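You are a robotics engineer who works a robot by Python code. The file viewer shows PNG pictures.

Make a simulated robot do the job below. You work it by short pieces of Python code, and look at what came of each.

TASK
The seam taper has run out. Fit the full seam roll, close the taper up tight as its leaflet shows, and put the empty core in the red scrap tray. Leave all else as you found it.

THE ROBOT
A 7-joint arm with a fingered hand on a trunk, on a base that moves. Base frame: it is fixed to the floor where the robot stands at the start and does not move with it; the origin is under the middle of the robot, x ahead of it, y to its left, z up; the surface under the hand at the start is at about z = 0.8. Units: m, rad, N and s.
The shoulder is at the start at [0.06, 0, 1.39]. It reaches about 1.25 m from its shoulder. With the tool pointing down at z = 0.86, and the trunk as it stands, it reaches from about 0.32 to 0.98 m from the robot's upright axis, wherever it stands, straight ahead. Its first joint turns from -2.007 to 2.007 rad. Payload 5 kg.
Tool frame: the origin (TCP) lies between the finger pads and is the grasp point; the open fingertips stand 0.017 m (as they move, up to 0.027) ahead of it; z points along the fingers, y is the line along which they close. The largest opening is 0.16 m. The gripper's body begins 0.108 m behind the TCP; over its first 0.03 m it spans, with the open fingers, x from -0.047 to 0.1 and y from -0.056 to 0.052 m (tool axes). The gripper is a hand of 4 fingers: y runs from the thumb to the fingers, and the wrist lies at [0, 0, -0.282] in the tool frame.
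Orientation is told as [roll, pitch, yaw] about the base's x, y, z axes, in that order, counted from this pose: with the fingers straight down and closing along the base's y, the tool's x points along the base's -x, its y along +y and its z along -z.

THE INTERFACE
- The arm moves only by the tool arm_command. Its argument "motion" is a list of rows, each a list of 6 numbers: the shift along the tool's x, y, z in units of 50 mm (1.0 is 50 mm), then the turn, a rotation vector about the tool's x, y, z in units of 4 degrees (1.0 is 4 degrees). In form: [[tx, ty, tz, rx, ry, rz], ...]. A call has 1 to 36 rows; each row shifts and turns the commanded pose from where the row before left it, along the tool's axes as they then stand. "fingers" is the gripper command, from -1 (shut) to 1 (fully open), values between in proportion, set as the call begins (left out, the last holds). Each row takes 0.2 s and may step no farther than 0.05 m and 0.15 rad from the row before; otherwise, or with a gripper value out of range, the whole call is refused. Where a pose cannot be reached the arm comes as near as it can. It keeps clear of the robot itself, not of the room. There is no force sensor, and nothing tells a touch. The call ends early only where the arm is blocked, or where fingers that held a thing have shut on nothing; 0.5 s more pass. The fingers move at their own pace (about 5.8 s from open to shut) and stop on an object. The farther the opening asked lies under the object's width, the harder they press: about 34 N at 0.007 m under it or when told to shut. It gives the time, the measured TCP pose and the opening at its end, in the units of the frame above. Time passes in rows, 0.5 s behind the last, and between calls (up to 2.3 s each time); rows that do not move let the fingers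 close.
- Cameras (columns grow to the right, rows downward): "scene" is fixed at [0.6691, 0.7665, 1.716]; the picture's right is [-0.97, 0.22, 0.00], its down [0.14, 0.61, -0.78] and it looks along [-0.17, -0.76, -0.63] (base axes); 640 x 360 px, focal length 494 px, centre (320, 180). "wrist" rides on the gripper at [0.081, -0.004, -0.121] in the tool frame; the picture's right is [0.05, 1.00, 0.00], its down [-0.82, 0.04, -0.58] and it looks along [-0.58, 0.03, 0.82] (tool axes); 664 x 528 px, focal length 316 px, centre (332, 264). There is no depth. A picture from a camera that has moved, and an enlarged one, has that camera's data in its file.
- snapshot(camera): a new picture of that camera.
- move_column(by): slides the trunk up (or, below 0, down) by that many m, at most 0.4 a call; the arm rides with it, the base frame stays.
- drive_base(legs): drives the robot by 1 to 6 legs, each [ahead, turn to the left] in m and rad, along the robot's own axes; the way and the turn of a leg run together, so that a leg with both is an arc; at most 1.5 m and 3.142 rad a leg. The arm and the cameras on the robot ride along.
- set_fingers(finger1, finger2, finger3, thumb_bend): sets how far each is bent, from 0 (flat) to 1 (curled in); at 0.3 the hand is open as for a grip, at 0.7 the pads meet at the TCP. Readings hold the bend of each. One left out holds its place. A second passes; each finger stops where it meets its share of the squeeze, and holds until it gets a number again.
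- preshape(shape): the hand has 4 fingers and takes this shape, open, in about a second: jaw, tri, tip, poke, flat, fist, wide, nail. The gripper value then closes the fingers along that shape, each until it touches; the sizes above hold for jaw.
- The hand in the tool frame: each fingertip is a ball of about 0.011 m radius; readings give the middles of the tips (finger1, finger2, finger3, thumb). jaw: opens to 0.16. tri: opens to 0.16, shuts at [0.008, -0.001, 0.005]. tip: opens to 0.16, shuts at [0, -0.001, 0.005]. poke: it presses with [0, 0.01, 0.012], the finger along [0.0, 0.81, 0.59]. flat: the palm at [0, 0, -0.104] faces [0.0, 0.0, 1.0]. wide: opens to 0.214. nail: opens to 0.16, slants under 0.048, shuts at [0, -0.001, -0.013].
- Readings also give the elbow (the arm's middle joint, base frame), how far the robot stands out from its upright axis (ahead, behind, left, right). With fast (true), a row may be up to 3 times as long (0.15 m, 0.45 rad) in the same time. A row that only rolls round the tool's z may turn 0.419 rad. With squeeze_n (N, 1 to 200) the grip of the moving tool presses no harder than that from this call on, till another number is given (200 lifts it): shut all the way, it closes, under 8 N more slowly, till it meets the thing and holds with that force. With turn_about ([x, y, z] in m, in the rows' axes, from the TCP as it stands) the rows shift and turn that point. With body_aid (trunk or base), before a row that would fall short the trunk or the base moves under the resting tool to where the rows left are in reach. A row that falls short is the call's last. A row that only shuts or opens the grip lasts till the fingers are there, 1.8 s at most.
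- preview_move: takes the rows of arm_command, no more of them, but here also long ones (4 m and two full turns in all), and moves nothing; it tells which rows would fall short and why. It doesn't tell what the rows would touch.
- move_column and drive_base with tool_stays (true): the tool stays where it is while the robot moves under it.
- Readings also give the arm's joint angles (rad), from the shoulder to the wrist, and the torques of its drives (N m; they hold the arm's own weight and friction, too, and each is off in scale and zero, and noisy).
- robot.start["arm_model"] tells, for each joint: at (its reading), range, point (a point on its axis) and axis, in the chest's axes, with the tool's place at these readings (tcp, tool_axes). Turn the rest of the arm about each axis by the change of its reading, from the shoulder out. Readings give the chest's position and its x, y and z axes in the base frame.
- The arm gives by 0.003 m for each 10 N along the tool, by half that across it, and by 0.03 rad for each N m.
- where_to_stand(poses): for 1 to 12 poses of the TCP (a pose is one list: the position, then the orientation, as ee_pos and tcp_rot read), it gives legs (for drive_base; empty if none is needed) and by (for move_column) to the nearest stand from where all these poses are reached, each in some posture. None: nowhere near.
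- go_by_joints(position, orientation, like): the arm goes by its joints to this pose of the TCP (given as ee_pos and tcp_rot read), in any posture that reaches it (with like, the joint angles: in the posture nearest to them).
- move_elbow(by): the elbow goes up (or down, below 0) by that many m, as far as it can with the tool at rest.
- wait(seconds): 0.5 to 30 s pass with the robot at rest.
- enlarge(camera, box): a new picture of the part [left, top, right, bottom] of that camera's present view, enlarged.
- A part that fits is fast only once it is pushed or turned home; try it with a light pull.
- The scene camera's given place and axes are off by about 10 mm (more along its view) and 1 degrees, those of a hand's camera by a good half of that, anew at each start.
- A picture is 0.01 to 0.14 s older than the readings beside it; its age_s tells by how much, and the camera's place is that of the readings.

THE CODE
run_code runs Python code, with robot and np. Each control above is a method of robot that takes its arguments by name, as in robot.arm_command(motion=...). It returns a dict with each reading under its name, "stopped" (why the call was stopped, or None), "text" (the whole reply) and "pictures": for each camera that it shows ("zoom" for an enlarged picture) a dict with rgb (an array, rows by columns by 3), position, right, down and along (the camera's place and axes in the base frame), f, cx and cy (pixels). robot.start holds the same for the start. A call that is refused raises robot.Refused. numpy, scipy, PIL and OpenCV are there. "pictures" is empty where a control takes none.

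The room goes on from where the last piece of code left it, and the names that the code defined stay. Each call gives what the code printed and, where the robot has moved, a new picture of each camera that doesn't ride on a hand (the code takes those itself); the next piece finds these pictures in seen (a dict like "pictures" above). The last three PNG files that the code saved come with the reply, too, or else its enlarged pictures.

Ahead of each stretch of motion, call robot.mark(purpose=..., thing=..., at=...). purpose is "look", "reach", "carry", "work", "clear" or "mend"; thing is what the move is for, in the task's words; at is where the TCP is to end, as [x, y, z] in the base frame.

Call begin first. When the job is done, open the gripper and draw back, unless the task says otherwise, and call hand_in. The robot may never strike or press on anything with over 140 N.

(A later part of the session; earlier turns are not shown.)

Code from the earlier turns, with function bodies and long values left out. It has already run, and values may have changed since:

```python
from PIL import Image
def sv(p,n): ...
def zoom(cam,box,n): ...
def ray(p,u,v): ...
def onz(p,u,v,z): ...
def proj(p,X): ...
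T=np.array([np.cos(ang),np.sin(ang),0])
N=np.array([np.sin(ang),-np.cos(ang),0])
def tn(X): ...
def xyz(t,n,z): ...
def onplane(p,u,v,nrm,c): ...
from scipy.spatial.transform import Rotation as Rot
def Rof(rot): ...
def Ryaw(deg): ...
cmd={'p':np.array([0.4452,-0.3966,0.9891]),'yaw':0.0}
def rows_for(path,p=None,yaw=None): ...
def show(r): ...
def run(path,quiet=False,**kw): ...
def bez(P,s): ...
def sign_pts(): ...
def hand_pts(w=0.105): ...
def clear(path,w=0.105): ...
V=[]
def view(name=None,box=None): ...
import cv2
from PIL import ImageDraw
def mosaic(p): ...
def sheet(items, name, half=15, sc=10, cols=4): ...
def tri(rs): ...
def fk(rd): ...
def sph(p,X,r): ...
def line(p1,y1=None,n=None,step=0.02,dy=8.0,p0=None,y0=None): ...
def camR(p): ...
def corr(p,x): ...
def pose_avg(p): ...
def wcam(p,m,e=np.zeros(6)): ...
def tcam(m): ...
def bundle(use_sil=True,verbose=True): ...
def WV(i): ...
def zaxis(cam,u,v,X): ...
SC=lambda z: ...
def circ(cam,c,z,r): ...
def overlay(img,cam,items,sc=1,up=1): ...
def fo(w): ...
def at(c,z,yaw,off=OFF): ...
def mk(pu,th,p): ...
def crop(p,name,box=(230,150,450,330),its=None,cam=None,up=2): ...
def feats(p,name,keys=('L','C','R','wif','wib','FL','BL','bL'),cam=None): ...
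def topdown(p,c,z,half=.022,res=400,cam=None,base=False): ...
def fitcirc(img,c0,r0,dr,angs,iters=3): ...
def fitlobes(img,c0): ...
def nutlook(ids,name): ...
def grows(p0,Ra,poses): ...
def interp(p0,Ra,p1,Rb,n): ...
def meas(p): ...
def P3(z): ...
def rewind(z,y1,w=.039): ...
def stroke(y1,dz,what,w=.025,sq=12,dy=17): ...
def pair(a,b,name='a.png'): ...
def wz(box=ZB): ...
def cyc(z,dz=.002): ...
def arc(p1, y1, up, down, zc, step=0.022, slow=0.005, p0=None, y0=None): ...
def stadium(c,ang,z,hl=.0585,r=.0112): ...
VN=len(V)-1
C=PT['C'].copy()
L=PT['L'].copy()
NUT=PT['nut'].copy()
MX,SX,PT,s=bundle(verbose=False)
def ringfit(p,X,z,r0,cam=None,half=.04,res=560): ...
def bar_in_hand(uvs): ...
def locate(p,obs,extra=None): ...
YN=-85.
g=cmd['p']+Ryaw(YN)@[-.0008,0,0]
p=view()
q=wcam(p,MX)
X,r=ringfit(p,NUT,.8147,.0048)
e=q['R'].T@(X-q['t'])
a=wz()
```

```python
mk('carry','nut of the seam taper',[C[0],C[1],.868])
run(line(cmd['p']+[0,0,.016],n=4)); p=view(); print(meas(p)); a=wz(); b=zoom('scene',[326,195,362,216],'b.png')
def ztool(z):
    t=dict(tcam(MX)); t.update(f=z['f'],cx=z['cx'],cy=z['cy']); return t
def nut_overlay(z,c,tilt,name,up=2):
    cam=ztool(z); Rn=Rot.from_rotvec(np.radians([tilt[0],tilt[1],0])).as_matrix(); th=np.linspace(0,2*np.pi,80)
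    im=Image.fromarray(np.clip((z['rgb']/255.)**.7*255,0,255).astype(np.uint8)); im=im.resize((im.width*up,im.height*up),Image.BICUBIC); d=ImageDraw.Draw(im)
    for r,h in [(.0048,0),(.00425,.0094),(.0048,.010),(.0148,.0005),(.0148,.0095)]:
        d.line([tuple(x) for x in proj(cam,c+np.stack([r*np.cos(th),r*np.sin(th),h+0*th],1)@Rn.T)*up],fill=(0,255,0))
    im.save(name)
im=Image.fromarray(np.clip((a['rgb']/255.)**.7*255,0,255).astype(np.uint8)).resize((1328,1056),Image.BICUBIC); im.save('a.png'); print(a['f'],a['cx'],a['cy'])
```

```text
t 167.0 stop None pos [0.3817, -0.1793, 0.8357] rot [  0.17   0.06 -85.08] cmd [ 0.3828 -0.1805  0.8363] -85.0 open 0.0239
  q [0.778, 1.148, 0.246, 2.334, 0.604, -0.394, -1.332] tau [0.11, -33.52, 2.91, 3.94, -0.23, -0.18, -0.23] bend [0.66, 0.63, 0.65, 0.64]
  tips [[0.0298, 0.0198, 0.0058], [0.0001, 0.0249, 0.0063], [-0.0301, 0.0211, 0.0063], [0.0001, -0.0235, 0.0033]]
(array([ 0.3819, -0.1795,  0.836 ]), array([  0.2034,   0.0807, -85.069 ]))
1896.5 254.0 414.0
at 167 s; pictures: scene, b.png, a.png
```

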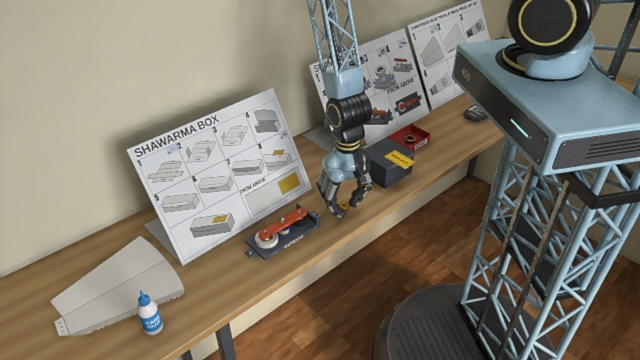

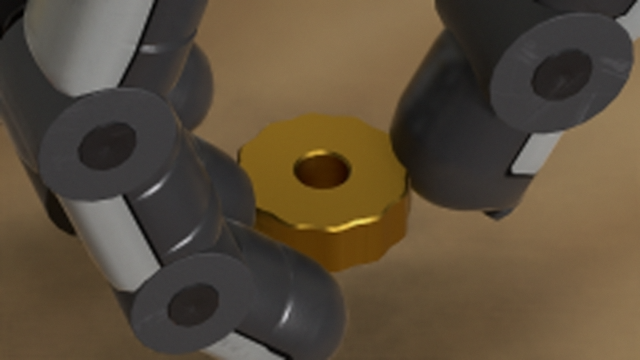

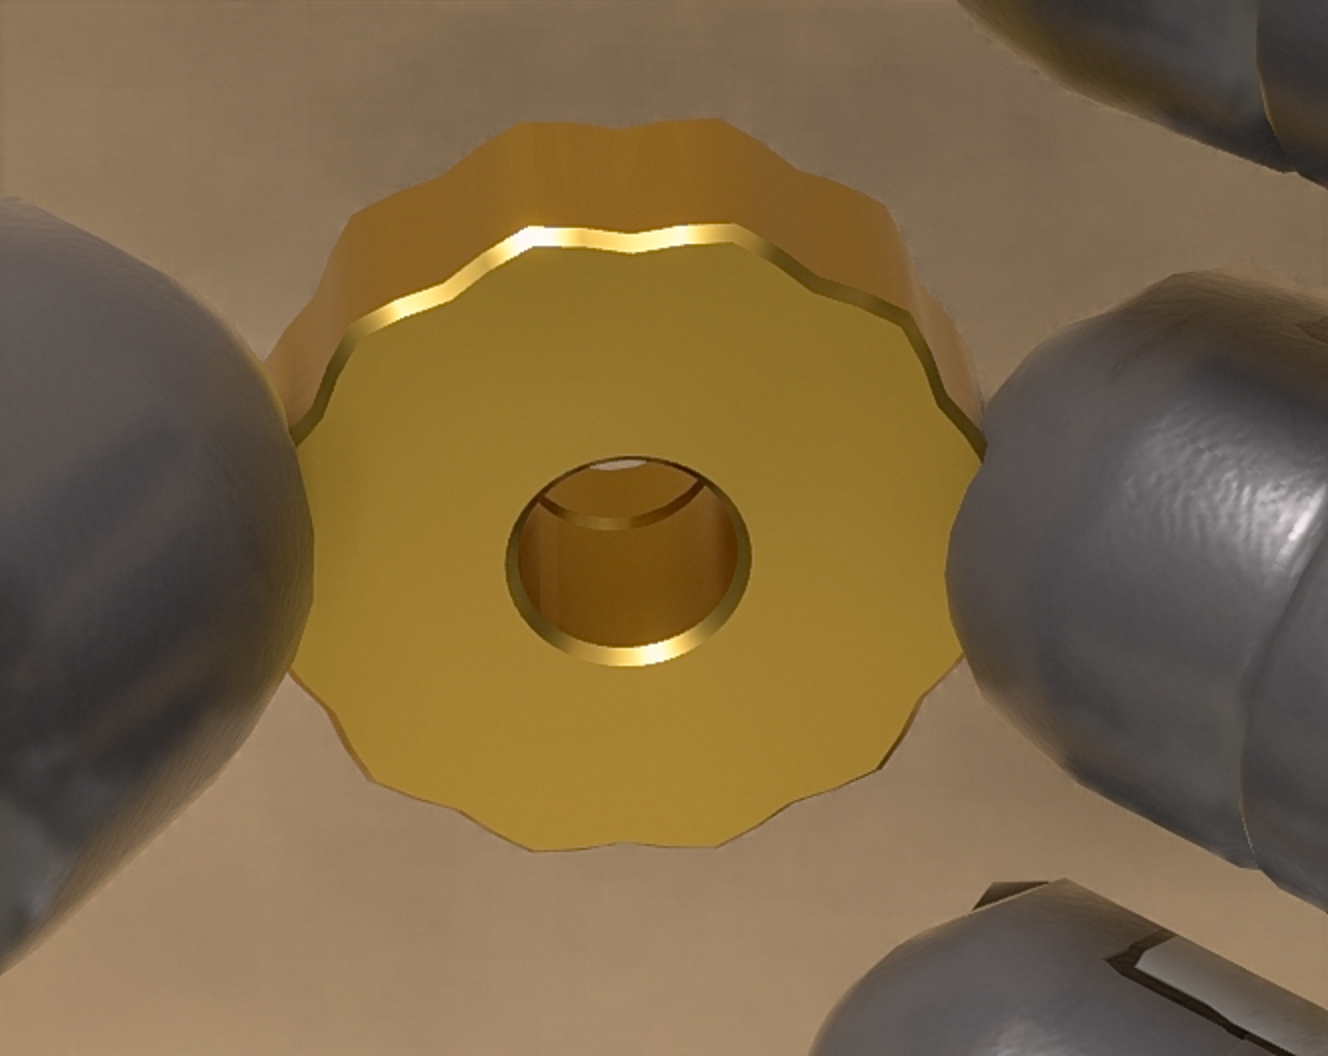

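```python
NO=onz(ztool(a),314,280.8,.0052); print(NO)
YS=-25.
g=at(C,.8785,YS,NO*[1,1,0])+[0,-.0005,0]
path=arc(g,YS,.018,.008,.925,slow=.009,step=.022)
print([tn(q).round(3).tolist() for q,y in path],len(path)); pv=robot.preview_move(motion=rows_for(path))['text']; print(pv)
if pv.startswith('every row'):
    run(path); p=view(); print(meas(p)); a=wz(); sv(a,'a.png'); feats(p,'b.png',keys=('L','R','wof','wob','wif','wib','BL','FL')); z=zoom('scene',[262,195,310,222],'c.png')
```

```text
[-0.0004  0.0018  0.0052]
[[0.244, 0.346, 0.842], [0.244, 0.346, 0.848], [0.244, 0.346, 0.854], [0.245, 0.346, 0.863], [0.248, 0.347, 0.872], [0.256, 0.349, 0.883], [0.269, 0.353, 0.894], [0.287, 0.358, 0.902], [0.309, 0.365, 0.908], [0.332, 0.372, 0.912], [0.355, 0.378, 0.912], [0.375, 0.384, 0.91], [0.391, 0.389, 0.906], [0.403, 0.393, 0.901], [0.41, 0.395, 0.894], [0.413, 0.396, 0.886], [0.413, 0.396, 0.878]] 17
every row is in reach
fingertips at the last pose, as now bent (base frame): [[0.534, -0.109, 0.873], [0.563, -0.117, 0.873], [0.589, -0.133, 0.873], [0.543, -0.161, 0.875]]
t 170.8 stop None pos [0.553, -0.1406, 0.8782] rot [  0.17  -0.11 -25.1 ] cmd [ 0.5539 -0.1412  0.8785] -25.0 open 0.0237
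  q [0.258, 1.012, -0.017, 2.08, 0.309, 0.051, -1.712] tau [-1.18, -37.2, -0.74, -1.16, -0.11, -0.28, -0.37] bend [0.65, 0.63, 0.64, 0.65]
  tips [[0.0301, 0.0213, 0.0057], [-0.0006, 0.0253, 0.0068], [-0.0302, 0.0217, 0.006], [-0.001, -0.0249, 0.005]]
(array([ 0.5523, -0.1404,  0.8788]), array([  0.1387,  -0.0781, -25.0688]))
[('L', 410.0, 267.0), ('R', 254.0, 156.0), ('wof', 252.0, 25.0), ('wob', 176.0, 174.0), ('wif', 264.0, 36.0), ('wib', 186.0, 180.0), ('BL', 395.0, 295.0), ('FL', 480.0, 224.0)]
at 171 s; pictures: scene, a.png, b.png, c.png
```

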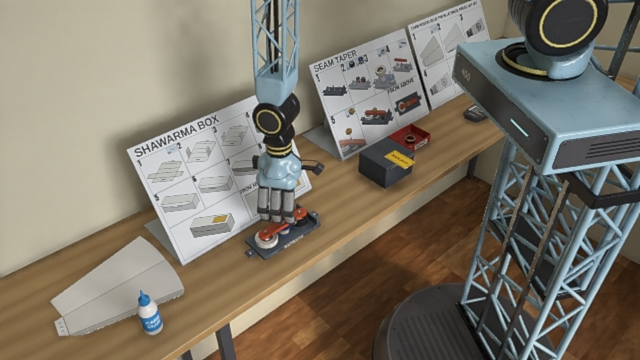

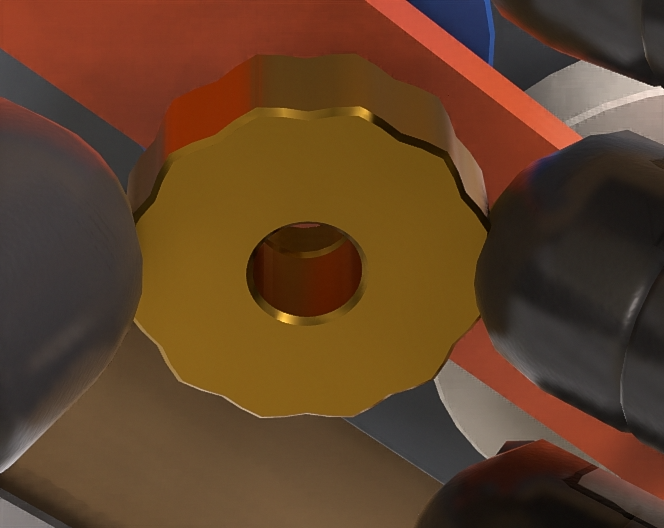

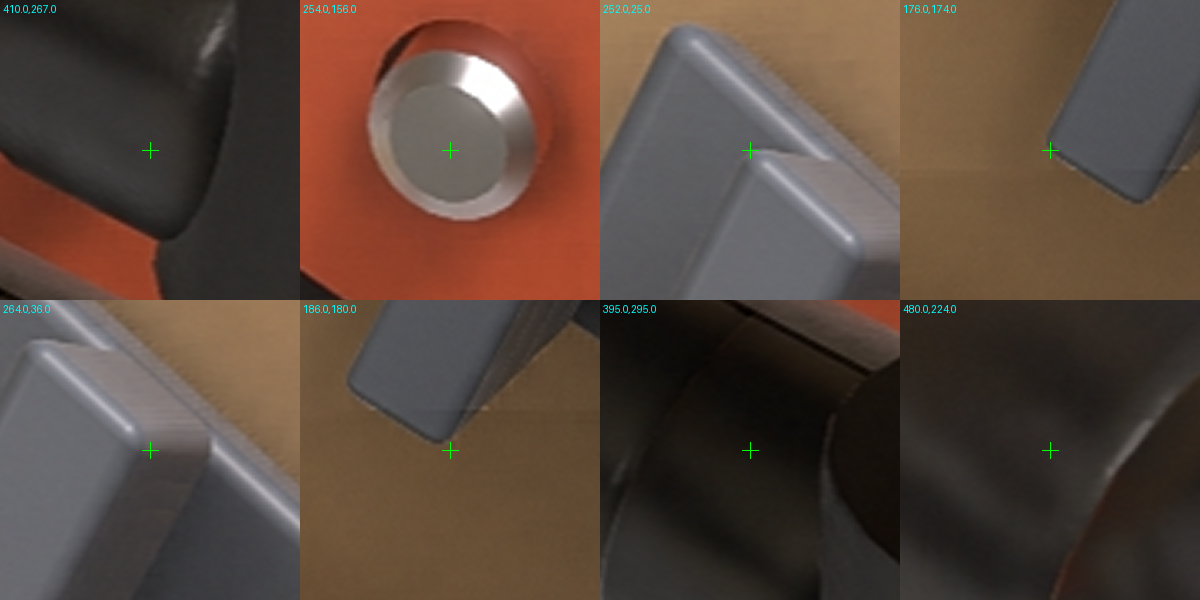

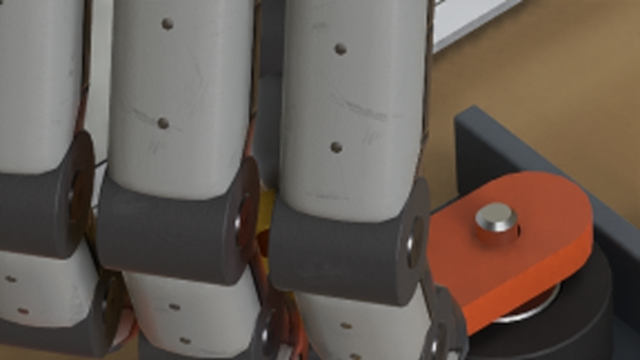

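```python
q=locate(p,{'R':(253.8,155.4),'wob':(175.4,173.5),'wib':(185.0,179.6),'wif':(263.3,34.4),'wof':(252.8,25.0)})
def nutfit(a,z0=.0055):
    cam=ztool(a); g=np.linspace(-.02,.02,800); u,v=np.meshgrid(g,g); X=np.stack([-v,u,z0+0*u],-1); uv=proj(cam,X)-.5
    im=cv2.remap(a['rgb'],uv[...,0].astype(np.float32),uv[...,1].astype(np.float32),cv2.INTER_CUBIC); return im
for zz in (.0052,.0062):
    NO=onz(ztool(a),306.5,273.7,zz); X=q['t']+q['R']@NO; print(zz,NO,X,X-C)
print(q['t'])
Image.fromarray(np.hstack([nutfit(a,.0062),cv2.resize(topdown(V[VN],NUT,.8147,half=.02,res=400,cam=WV(VN)),(800,800),interpolation=cv2.INTER_CUBIC)])).save('a.png')
crop(p,'b.png',box=(160,10,480,340),up=1,cam=q,its=[(L,.8268,.028),(C,.830,.0187)]); zoom('scene',[265,205,313,232],'c.png');
```

```text
res [ 0.3  0.1 -0.3 -0.2 -0.   0.6  0.6 -0.6 -0.1 -0.1  0.1  1.   1.   1.3
 -2.  -0.8]
0.0052 [0.0002 0.0012 0.0052] [ 0.5531 -0.1393  0.8733] [-0.002  -0.0001  0.0176]
0.0062 [-0.0004  0.0012  0.0062] [ 0.5536 -0.1395  0.8723] [-0.0014 -0.0003  0.0166]
[ 0.5527 -0.1404  0.8785]
at 171 s; pictures: a.png, b.png, c.png
```

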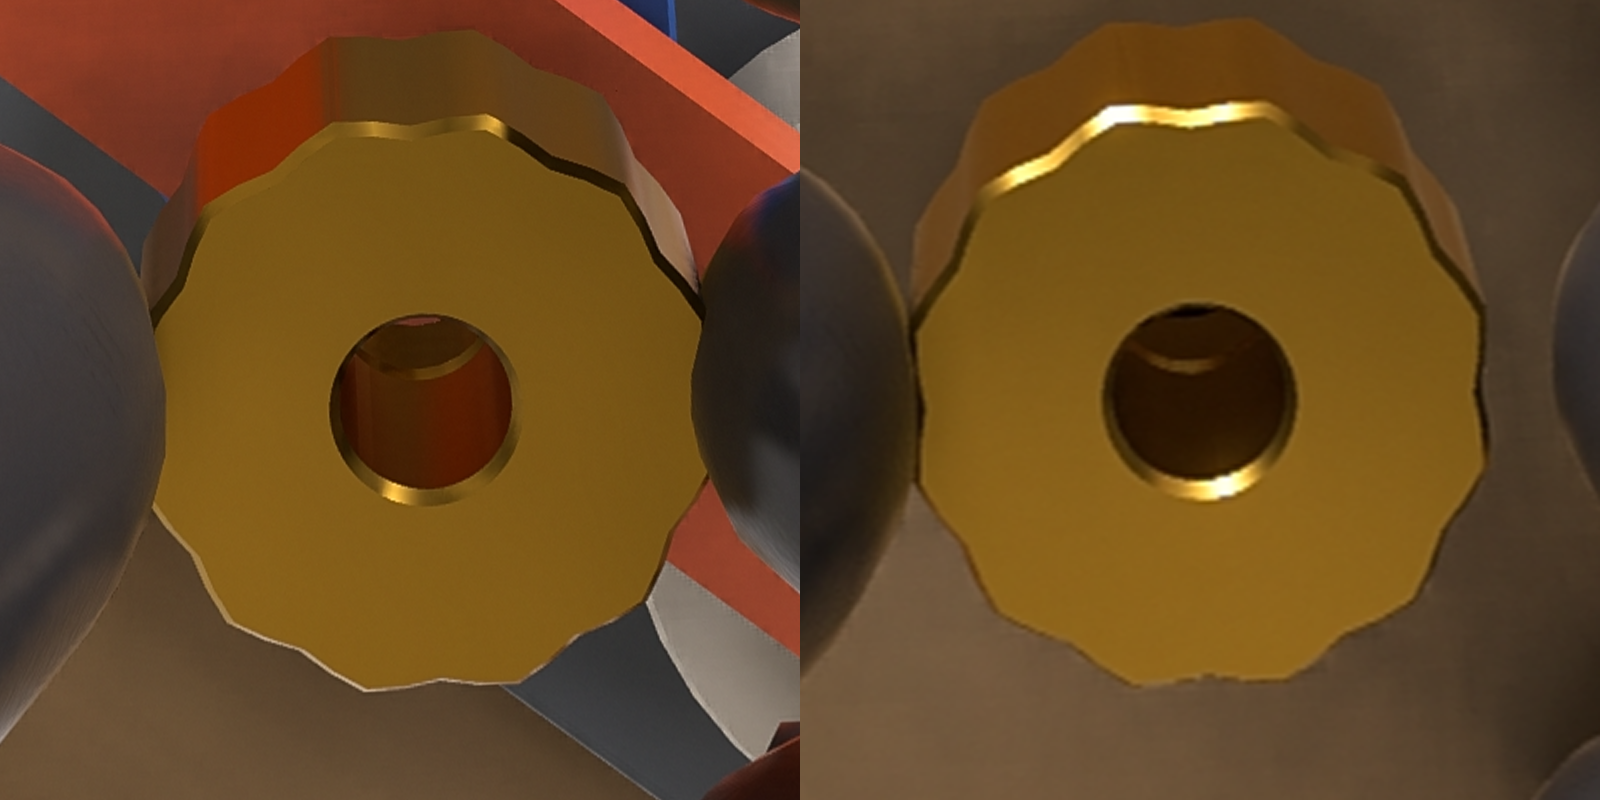

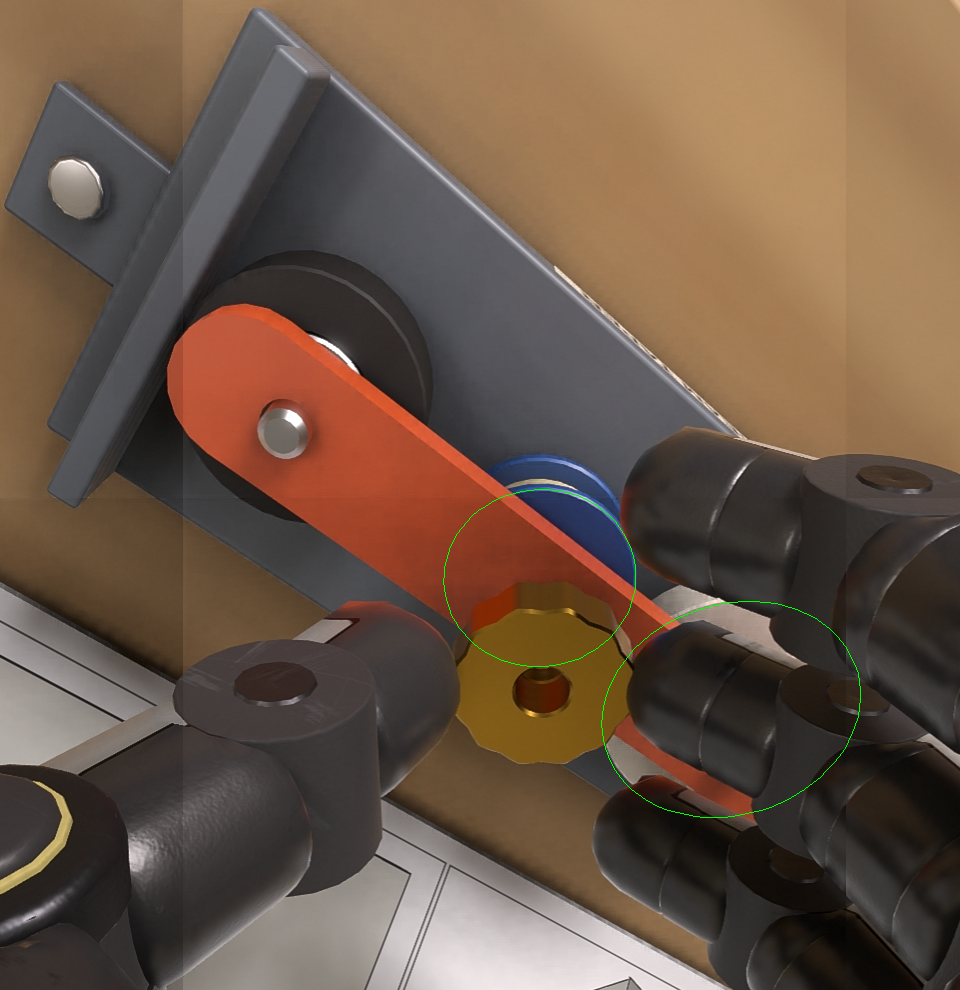

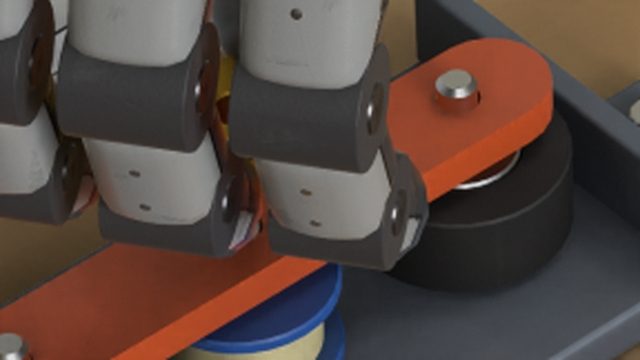

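```python
VH=len(V)-1; qH=q
def track(p,ref,qref,keys,half=.007):
    # follow known features from a located reference view
    q0=wcam(p,MX); obs={}
    for k in keys:
        A=topdown(ref,PT[k],PT[k][2],half=half,res=141,cam=qref,base=True); B=topdown(p,PT[k],PT[k][2],half=half+.003,res=201,cam=q0,base=True)
        m=cv2.matchTemplate(B,A,cv2.TM_CCOEFF_NORMED); _,mx,_,lo=cv2.minMaxLoc(m); o=(np.array(lo)-30)*1e-4
        if mx>.7: obs[k]=proj(q0,PT[k]-o[0]*T-o[1]*N)
    print(list(obs)); return locate(p,obs)
g=cmd['p']+[.0009,.0003,-.001]
run(line(g,n=2)); p=view(); print(meas(p)); q=track(p,V[VH],qH,['R','wob','wof','bR']); print(q['t']); a=wz(); sv(a,'a.png')
print(q['t']+q['R']@[-.0006,.0012,.0065]-C)
```

```text
t 171.6 stop None pos [0.5521, -0.1404, 0.8766] rot [  0.17  -0.11 -25.1 ] cmd [ 0.5548 -0.1409  0.8775] -25.0 open 0.0237
  q [0.26, 1.014, -0.016, 2.08, 0.309, 0.047, -1.712] tau [-0.56, -36.09, -0.1, -3.44, -0.11, 0.08, -0.18] bend [0.65, 0.63, 0.64, 0.65]
  tips [[0.0301, 0.0213, 0.0057], [-0.0006, 0.0253, 0.0068], [-0.0302, 0.0217, 0.006], [-0.001, -0.0249, 0.005]]
(array([ 0.5526, -0.1405,  0.877 ]), array([  0.1334,  -0.1424, -25.127 ]))
['R', 'wob', 'wof', 'bR']
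res [ 0.2  0.6  0.4  0.1  0.   0.8  0.5  0.2  0.2  0.1 -1.4 -0.9  0.5  0.7]
[ 0.553  -0.14    0.8772]
[-0.001   0.0001  0.015 ]
at 172 s; pictures: scene, a.png
```

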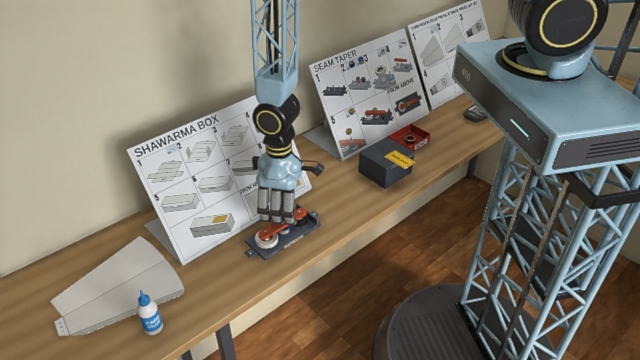

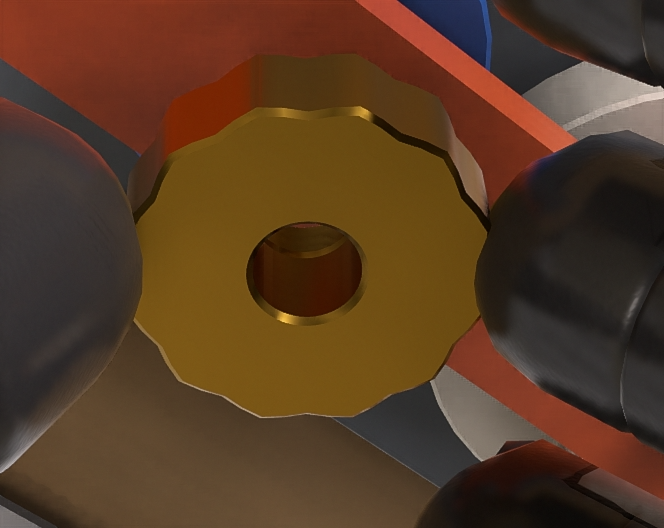

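```python
g=cmd['p']+[.0001,0,-.004]
run(line(g,n=4)); p=view(); print(meas(p)); q=track(p,V[VH],qH,['R','wob','wof','bR']); print(q['t']); a=wz(); sv(a,'a.png')
print(q['t']+q['R']@[-.0006,.0012,.0065]-C)
```

```text
t 172.9 stop None pos [0.5531, -0.1409, 0.8731] rot [  0.17  -0.11 -25.1 ] cmd [ 0.5549 -0.1409  0.8735] -25.0 open 0.0228
  q [0.26, 1.023, -0.016, 2.073, 0.307, 0.045, -1.71] tau [-0.87, -37.16, -0.62, -2.63, -0.34, -0.22, -0.21] bend [0.65, 0.64, 0.64, 0.65]
  tips [[0.0301, 0.0213, 0.0057], [-0.0002, 0.023, 0.0068], [-0.0302, 0.0217, 0.006], [0.0005, -0.0243, 0.0039]]
(array([ 0.5531, -0.1409,  0.8737]), array([  0.1044,  -0.1191, -25.1278]))
['R', 'wob', 'wof', 'bR']
res [ 0.3  1.9  2.1  0.6 -0.4  0.3 -1.4  1.   1.1 -0.1  1.3 -3.7  0.9  2.6]
[ 0.5535 -0.1393  0.8753]
[-0.0004  0.0008  0.0131]
at 173 s; pictures: scene, a.png
```

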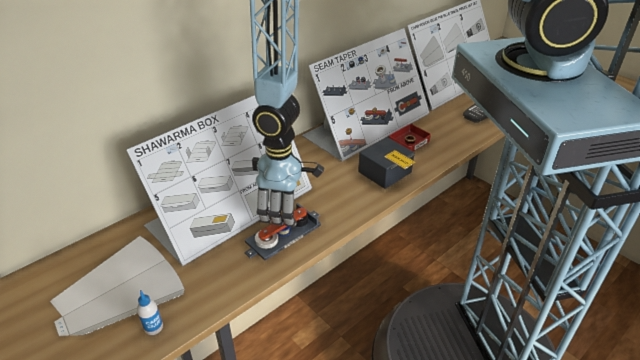

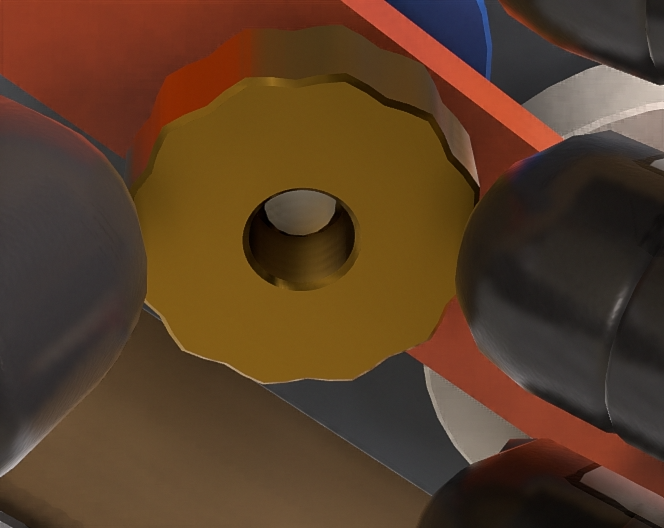

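```python
XY=np.array([.5554,-.1398])
mk('reach','nut of the seam taper',P3(.8655))
a0=P3(.8735)
path=[(a0,-25.)]+line(P3(.8655),35.,n=8,p0=a0,y0=-25.)
print(robot.preview_move(motion=rows_for(path))['text'])
run(path,fingers=fo(.039)); p=view(); print(meas(p)); a=wz(); sv(a,'a.png'); zoom('scene',[262,200,310,227],'b.png');
```

```text
every row is in reach
fingertips at the last pose, as now bent (base frame): [[0.518, -0.138, 0.86], [0.541, -0.12, 0.859], [0.566, -0.103, 0.86], [0.568, -0.158, 0.862]]
t 175.1 stop None pos [0.5534, -0.1387, 0.8664] rot [ 0.   -0.11 35.12] cmd [ 0.5554 -0.1398  0.8655] 35.0 open 0.0366
  q [0.283, 1.038, 0.014, 2.065, -0.262, 0.038, -2.201] tau [0.17, -36.82, -0.65, -2.71, -0.29, -0.27, -0.04] bend [0.6, 0.6, 0.6, 0.61]
  tips [[0.0299, 0.0291, 0.0073], [-0.0001, 0.0294, 0.0065], [-0.0301, 0.0297, 0.008], [-0.0008, -0.0319, 0.0056]]
(array([ 0.5535, -0.1386,  0.8662]), array([ 0.0144, -0.1146, 35.1194]))
at 175 s; pictures: scene, a.png, b.png
```

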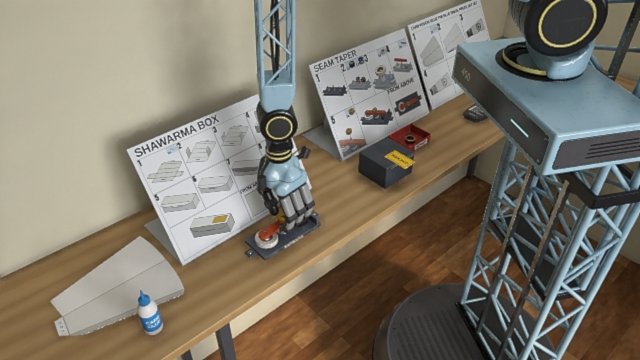

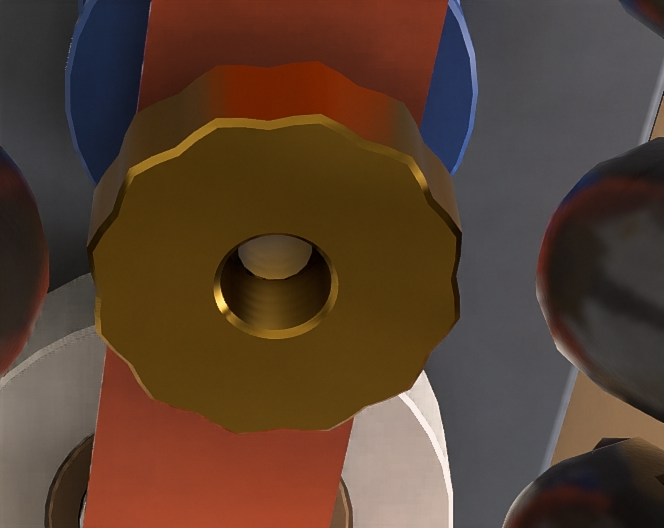

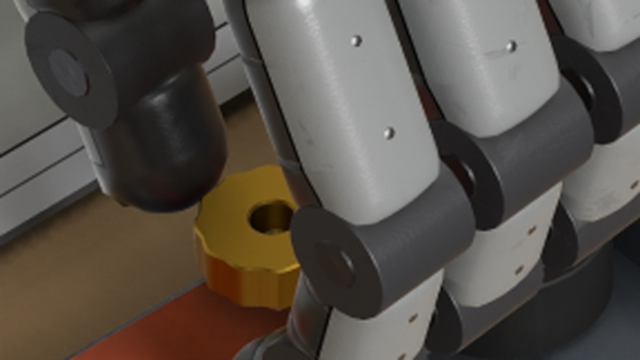

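```python
XY=np.array([.5560,-.1400])
for y1 in (-300,-400,-450,-500,-540):
    print(y1,robot.preview_move(motion=rows_for(line(cmd['p'],y1,dy=17)))['text'][:400])
```

```text
-300 every row is in reach
fingertips at the last pose, as now bent (base frame): [[0.513, -0.149, 0.859], [0.528, -0.123, 0.859], [0.543, -0.097, 0.859], [0.582, -0.154, 0.861]]
-400 every row is in reach
fingertips at the last pose, as now bent (base frame): [[0.551, -0.096, 0.859], [0.574, -0.115, 0.859], [0.597, -0.135, 0.859], [0.534, -0.163, 0.861]]
-450 would fall short: row 29 (row 29: joint 5, 7 at its end (1 is at the shoulder); short by 0.002 m and 0.105 rad; another posture of the arm reaches the last pose; with body_aid the robot looks for a place from which the rows are in reach)
fingertips at the last pose, as now bent (base frame): [[0.584, -0.108, 0.859], [0.584, -0.138, 0.859], [0.584, -0.168, 0.859], [0.522, -0.139, 0.861]]
-500 would fall short: row 29, 30, 31, 32 (row 29: joint 5, 7 at its end (1 is at the shoulder); short by 0.002 m and 0.105 rad; another posture of the arm reaches the last pose; with body_aid the robot looks for a place from which the rows are in reach)
fingertips at the last pose, as now bent (base frame): [[0.597, -0.142, 0.859], [0.574, -0.161, 0.859], [0.551, -0.181, 0.859], [0.534, -0.114, 0.861]
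-540 would fall short: row 24, 29, 30, 31, 32, 33, 34 (row 24: joint 7 at its end (1 is at the shoulder); short by 0.0 m and 0.227 rad; another posture of the arm reaches the last pose; with body_aid the robot looks for a place from which the rows are in reach)
fingertips at the last pose, as now bent (base frame): [[0.584, -0.168, 0.859], [0.554, -0.168, 0.859], [0.524, -0.169, 0.859], [0.554, -0.106,
at 175 s; pictures: scene
```

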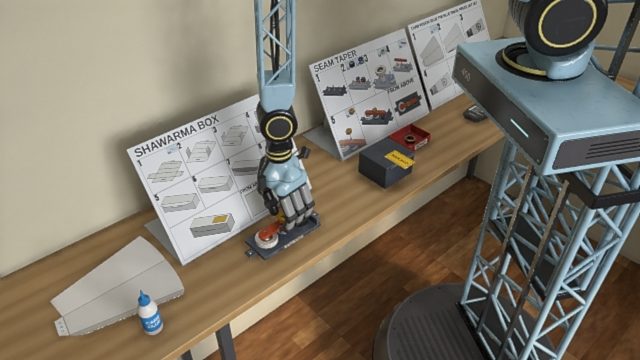

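```python
def stroke(y1,dz,what,w=.025,sq=12,dy=17):
    y0=cmd['yaw']; z=cmd['p'][2]; sg=np.sign(y1-y0); ym=(y0+y1)/2
    mk('work',what,P3(z+dz))
    path=[(P3(z),y0)]*3+line(P3(z),ym-4*sg,dy=dy,p0=P3(z))+[(P3(z+dz/2),ym+4*sg)]+line(P3(z+dz/2),y1-8*sg,dy=dy,p0=P3(z+dz/2),y0=ym+4*sg)+[(P3(z+dz),y1)]
    pv=robot.preview_move(motion=rows_for(path))['text']
    assert pv.startswith('every row'),pv
    return run(path,fingers=fo(w),squeeze_n=sq)
stroke(-400,-.0014,'screw the nut down'); p=view(); print(meas(p)); pair(a,wz()); zoom('scene',[262,200,310,227],'b.png');
```

```text
t 185.7 stop None pos [0.5558, -0.1382, 0.8649] rot [ -0.11   0.06 -40.11] cmd [ 0.556  -0.14    0.8641] -400 open 0.0253
  q [0.328, 1.044, 0.065, 2.059, 2.189, -0.07, 2.925] tau [-3.26, -36.68, 1.33, -2.2, -0.31, 0.71, -0.12] bend [0.65, 0.64, 0.65, 0.63]
  tips [[0.0303, 0.0211, 0.0063], [0.0008, 0.0227, 0.0058], [-0.0308, 0.0208, 0.0054], [-0.0002, -0.0249, 0.0043]]
(array([ 0.5552, -0.1385,  0.8643]), array([ -0.0529,   0.0416, -40.1375]))
at 186 s; pictures: scene, a.png, b.png
```

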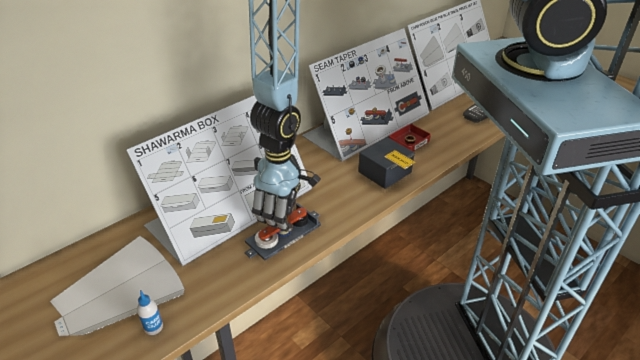

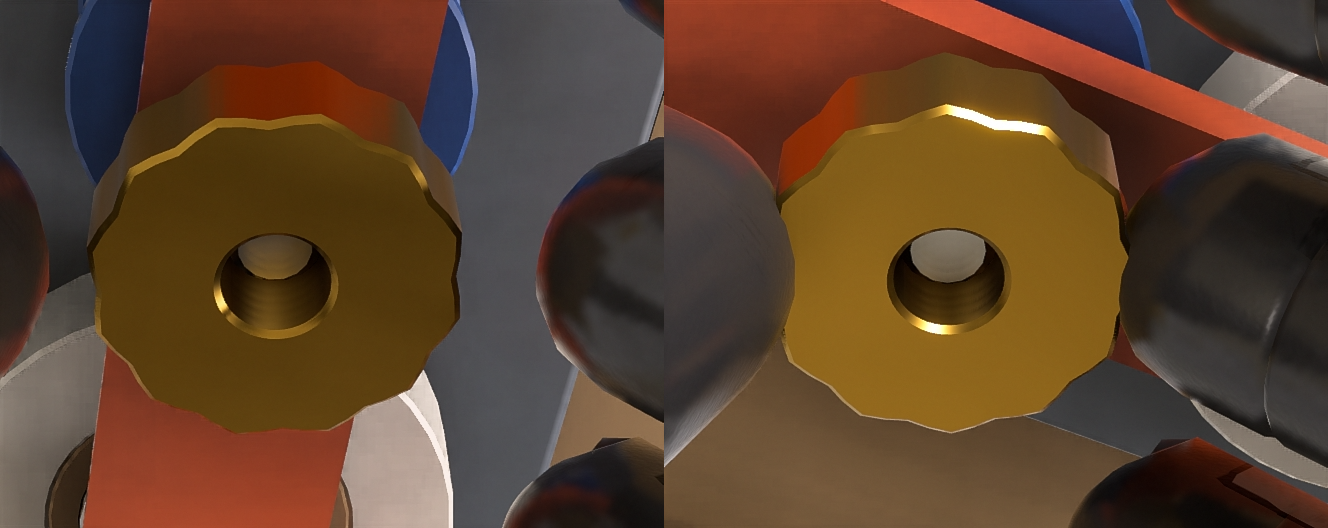

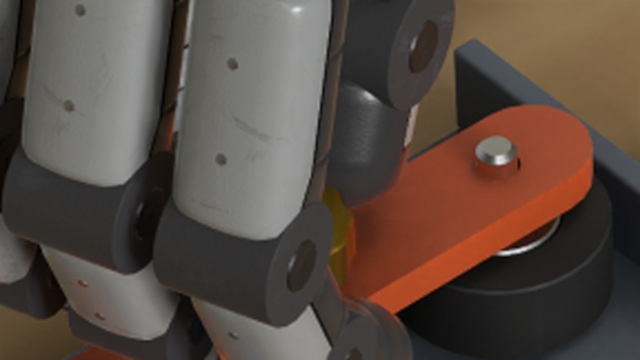

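```python
def can(y1,dy): return robot.preview_move(motion=rows_for(line(cmd['p'],y1,dy=dy)))['text'].startswith('every row')
def far(cands,dy):
    ok=[y for y in cands if can(y,dy)]; print('ok',ok); return ok[0]
XY=np.array([.5557,-.1402])
y=far([35,20,5,-10,-25,-40,-55,-70],23.5)
r=rewind(.8643,y); p=view(); print(meas(p)); a=wz(); sv(a,'a.png')
```

```text
ok [35, 20, -40, -55, -70]
t 195.0 stop None pos [0.5555, -0.1378, 0.8647] rot [ 0.11  0.17 35.35] cmd [ 0.5557 -0.1402  0.8643] 35.0 open 0.0384
  q [0.241, 1.044, -0.031, 2.058, 0.586, 0.051, -3.033] tau [-0.43, -37.93, -1.85, -1.73, -0.04, 0.17, -0.18] bend [0.61, 0.61, 0.61, 0.61]
  tips [[0.0299, 0.0302, 0.0062], [-0.0004, 0.0304, 0.0054], [-0.0293, 0.0291, 0.0064], [0.0008, -0.0321, 0.004]]
(array([ 0.5551, -0.1384,  0.8642]), array([ 0.1813,  0.1219, 35.3545]))
at 195 s; pictures: scene, a.png
```

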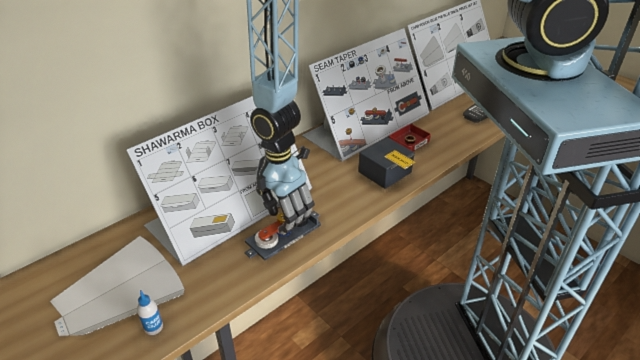

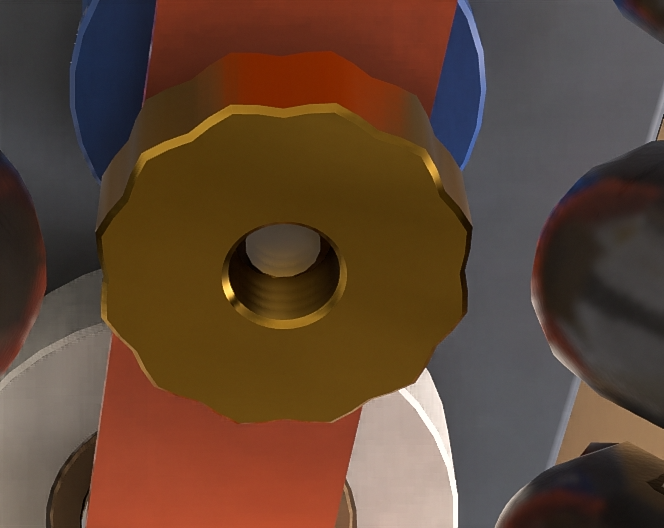

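```python
XY=np.array([.5557,-.1406])
def spath(y1,dz,dy=17):
    y0=cmd['yaw']; z=cmd['p'][2]; sg=np.sign(y1-y0); ym=(y0+y1)/2
    return [(P3(z),y0)]*3+line(P3(z),ym-4*sg,dy=dy,p0=P3(z))+[(P3(z+dz/2),ym+4*sg)]+line(P3(z+dz/2),y1-8*sg,dy=dy,p0=P3(z+dz/2),y0=ym+4*sg)+[(P3(z+dz),y1)]
ok=[y for y in (-400,-385,-370,-355,-340,-320,-300) if robot.preview_move(motion=rows_for(spath(y,-.0008)))['text'].startswith('every row')]; print(ok)
stroke(ok[0],-.0008,'screw the nut down'); p=view(); print(meas(p)); pair(a,wz()); zoom('scene',[262,200,310,227],'b.png');
```

```text
[-400, -385, -370, -355, -340, -320, -300]
t 205.3 stop None pos [0.5534, -0.1393, 0.8627] rot [  0.    -0.17 -40.45] cmd [ 0.5557 -0.1406  0.8635] -400 open 0.0248
  q [0.326, 1.045, 0.059, 2.063, 2.149, -0.061, 2.969] tau [-0.79, -36.56, -0.45, -1.44, -0.32, 0.05, -0.29] bend [0.65, 0.64, 0.65, 0.64]
  tips [[0.0292, 0.0215, 0.006], [-0.0001, 0.0233, 0.0064], [-0.0301, 0.0222, 0.0062], [0.0004, -0.0249, 0.0037]]
(array([ 0.5534, -0.1394,  0.8635]), array([  0.05  ,  -0.1227, -40.4113]))
at 205 s; pictures: scene, a.png, b.png
```

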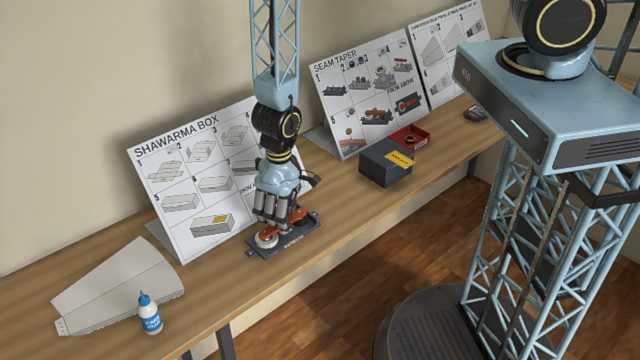

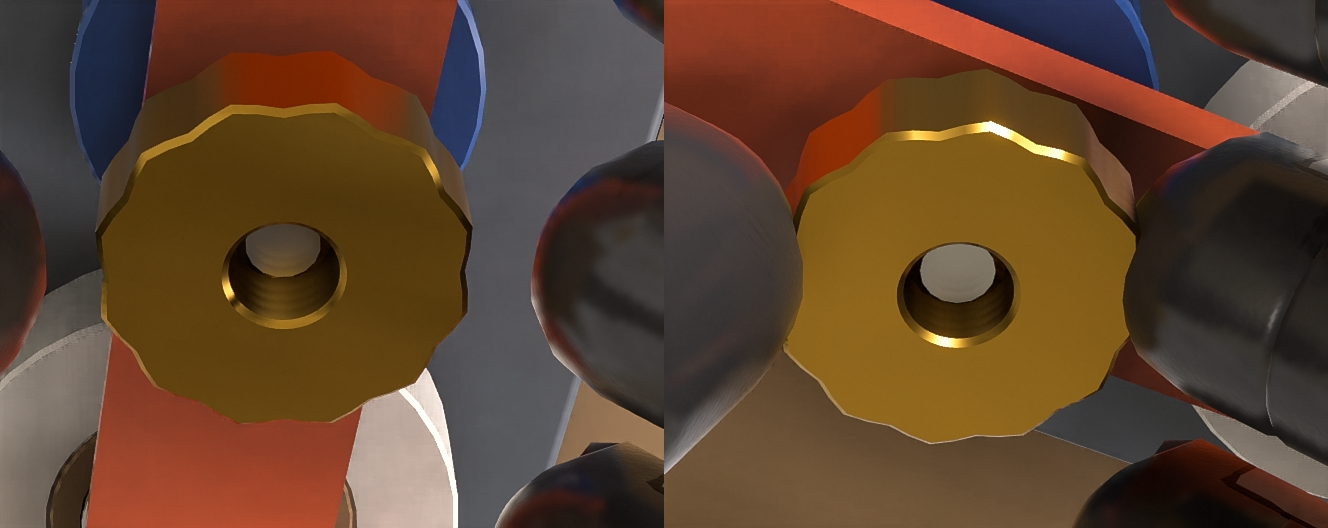

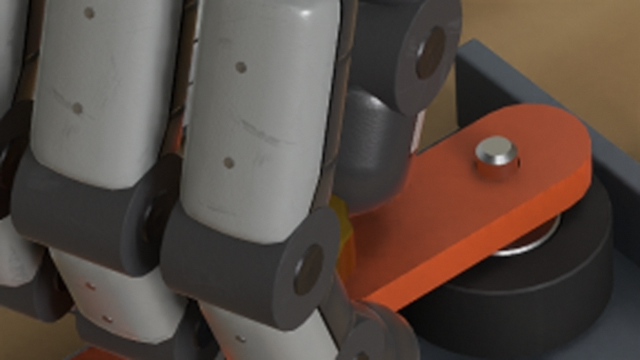

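```python
XY=np.array([.5560,-.1405])
y=far([35,20,5,-10,-25,-40,-55,-70],23.5)
r=rewind(.8636,y); p=view(); print(meas(p)); a=wz()
if not r['stopped'] and meas(p)[0][2]>.862:
    ok=[y for y in (-400,-385,-370,-355,-340,-320,-300) if robot.preview_move(motion=rows_for(spath(y,-.0004)))['text'].startswith('every row')]; print(ok)
    stroke(ok[0],-.0004,'screw the nut down'); p=view(); print(meas(p)); pair(a,wz()); zoom('scene',[262,200,310,227],'b.png');
```

```text
ok [35, 20, 5, -40, -55, -70]
t 215.6 stop None pos [0.5545, -0.1405, 0.864] rot [ 0.17  0.06 34.84] cmd [ 0.556  -0.1405  0.8636] 35.0 open 0.0389
  q [0.241, 1.042, -0.033, 2.058, 0.59, 0.054, -3.03] tau [-0.61, -36.87, -0.55, -2.96, -0.23, 0.07, -0.01] bend [0.6, 0.6, 0.6, 0.6]
  tips [[0.0303, 0.0301, 0.0068], [-0.0002, 0.0312, 0.0061], [-0.0301, 0.03, 0.0075], [0.0005, -0.0324, 0.0046]]
(array([ 0.5551, -0.1402,  0.8634]), array([ 0.1925,  0.0257, 34.8781]))
[-400, -385, -370, -355, -340, -320, -300]
t 227.9 stop None pos [0.5543, -0.1398, 0.8633] rot [  0.17  -0.23 -40.16] cmd [ 0.556  -0.1405  0.8632] -400 open 0.0247
  q [0.319, 1.045, 0.051, 2.061, 2.18, -0.052, 2.936] tau [-1.22, -37.7, 0.73, -1.24, -0.22, 0.3, -0.1] bend [0.64, 0.63, 0.64, 0.64]
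  tips [[0.03, 0.0233, 0.0061], [0.0004, 0.0232, 0.0056], [-0.0302, 0.023, 0.0058], [0.0004, -0.0244, 0.0037]]
(array([ 0.5544, -0.1392,  0.8635]), array([  0.205 ,  -0.2042, -40.1356]))
at 228 s; pictures: scene, a.png, b.png
```

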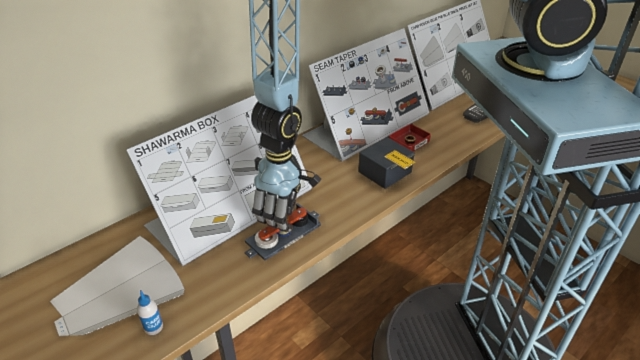

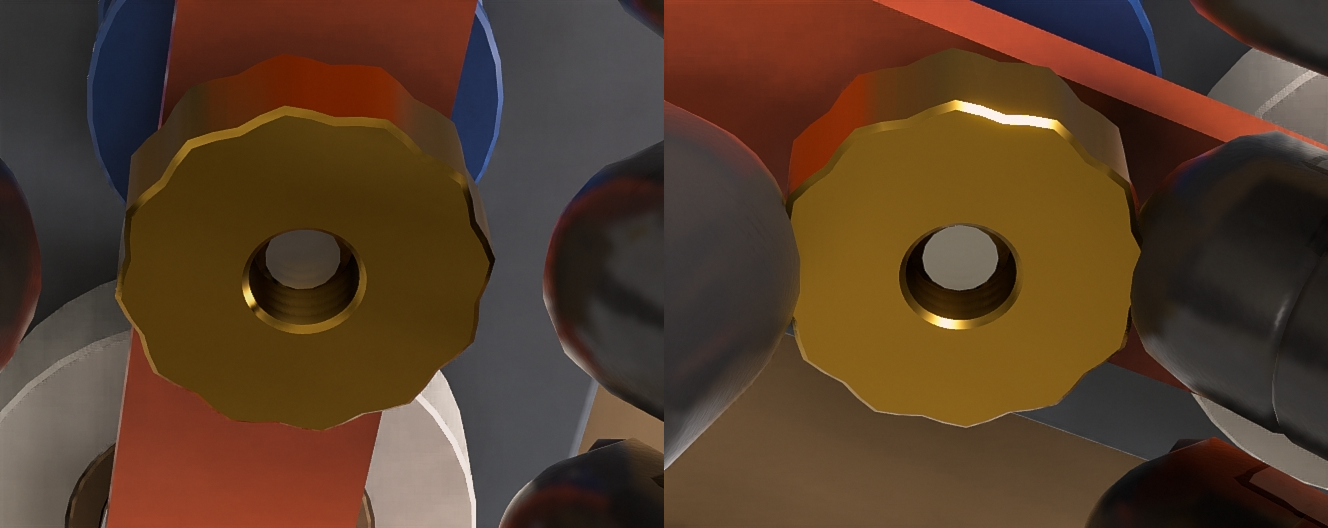

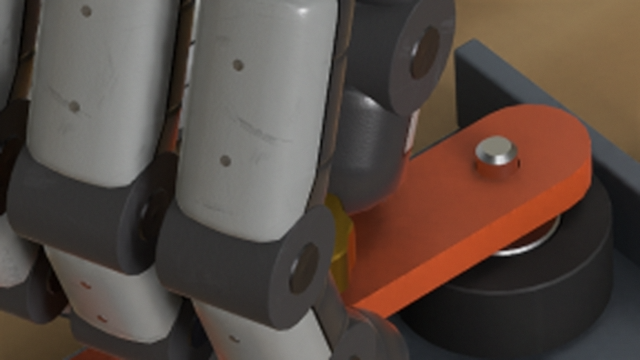

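```python
y=far([35,20,5,-10,-25,-40,-55,-70],23.5)
r=rewind(.8632,y); p=view(); print(meas(p)); a=wz()
if not r['stopped'] and meas(p)[0][2]>.862:
    ok=[y for y in (-400,-385,-370,-355,-340,-320,-300) if robot.preview_move(motion=rows_for(spath(y,-.0003)))['text'].startswith('every row')]; print(ok)
    stroke(ok[0],-.0003,'screw the nut down',w=.022,sq=20); p=view(); print(meas(p)); pair(a,wz()); zoom('scene',[262,200,310,227],'b.png');
```

```text
ok [35, 20, -25, -40, -55, -70]
t 238.5 stop None pos [0.5551, -0.1386, 0.8637] rot [-0.29  0.06 35.07] cmd [ 0.556  -0.1405  0.8632] 35.0 open 0.0381
  q [0.241, 1.045, -0.03, 2.059, 0.59, 0.042, -3.032] tau [-0.94, -35.75, -2.05, -1.79, -0.03, 0.12, 0.01] bend [0.6, 0.6, 0.6, 0.61]
  tips [[0.0304, 0.0303, 0.0061], [0.0001, 0.0301, 0.0064], [-0.0299, 0.0299, 0.0052], [-0.0007, -0.0324, 0.0051]]
(array([ 0.5559, -0.1384,  0.8636]), array([-0.2312,  0.0465, 35.0956]))
[-400, -385, -355, -340, -320, -300]
t 249.5 stop None pos [0.5544, -0.139, 0.8641] rot [  0.23   0.23 -40.39] cmd [ 0.556  -0.1405  0.8629] -400 open 0.0228
  q [0.326, 1.045, 0.058, 2.059, 2.283, -0.061, 2.834] tau [-0.38, -38.22, 0.78, -3.48, -0.4, 0.12, -0.15] bend [0.65, 0.64, 0.64, 0.65]
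  tips [[0.0291, 0.021, 0.0063], [0.0, 0.0228, 0.0066], [-0.0305, 0.0228, 0.0059], [0.0004, -0.0251, 0.0056]]
(array([ 0.5542, -0.1399,  0.8638]), array([  0.1812,   0.1699, -40.4121]))
at 249 s; pictures: scene, a.png, b.png
```

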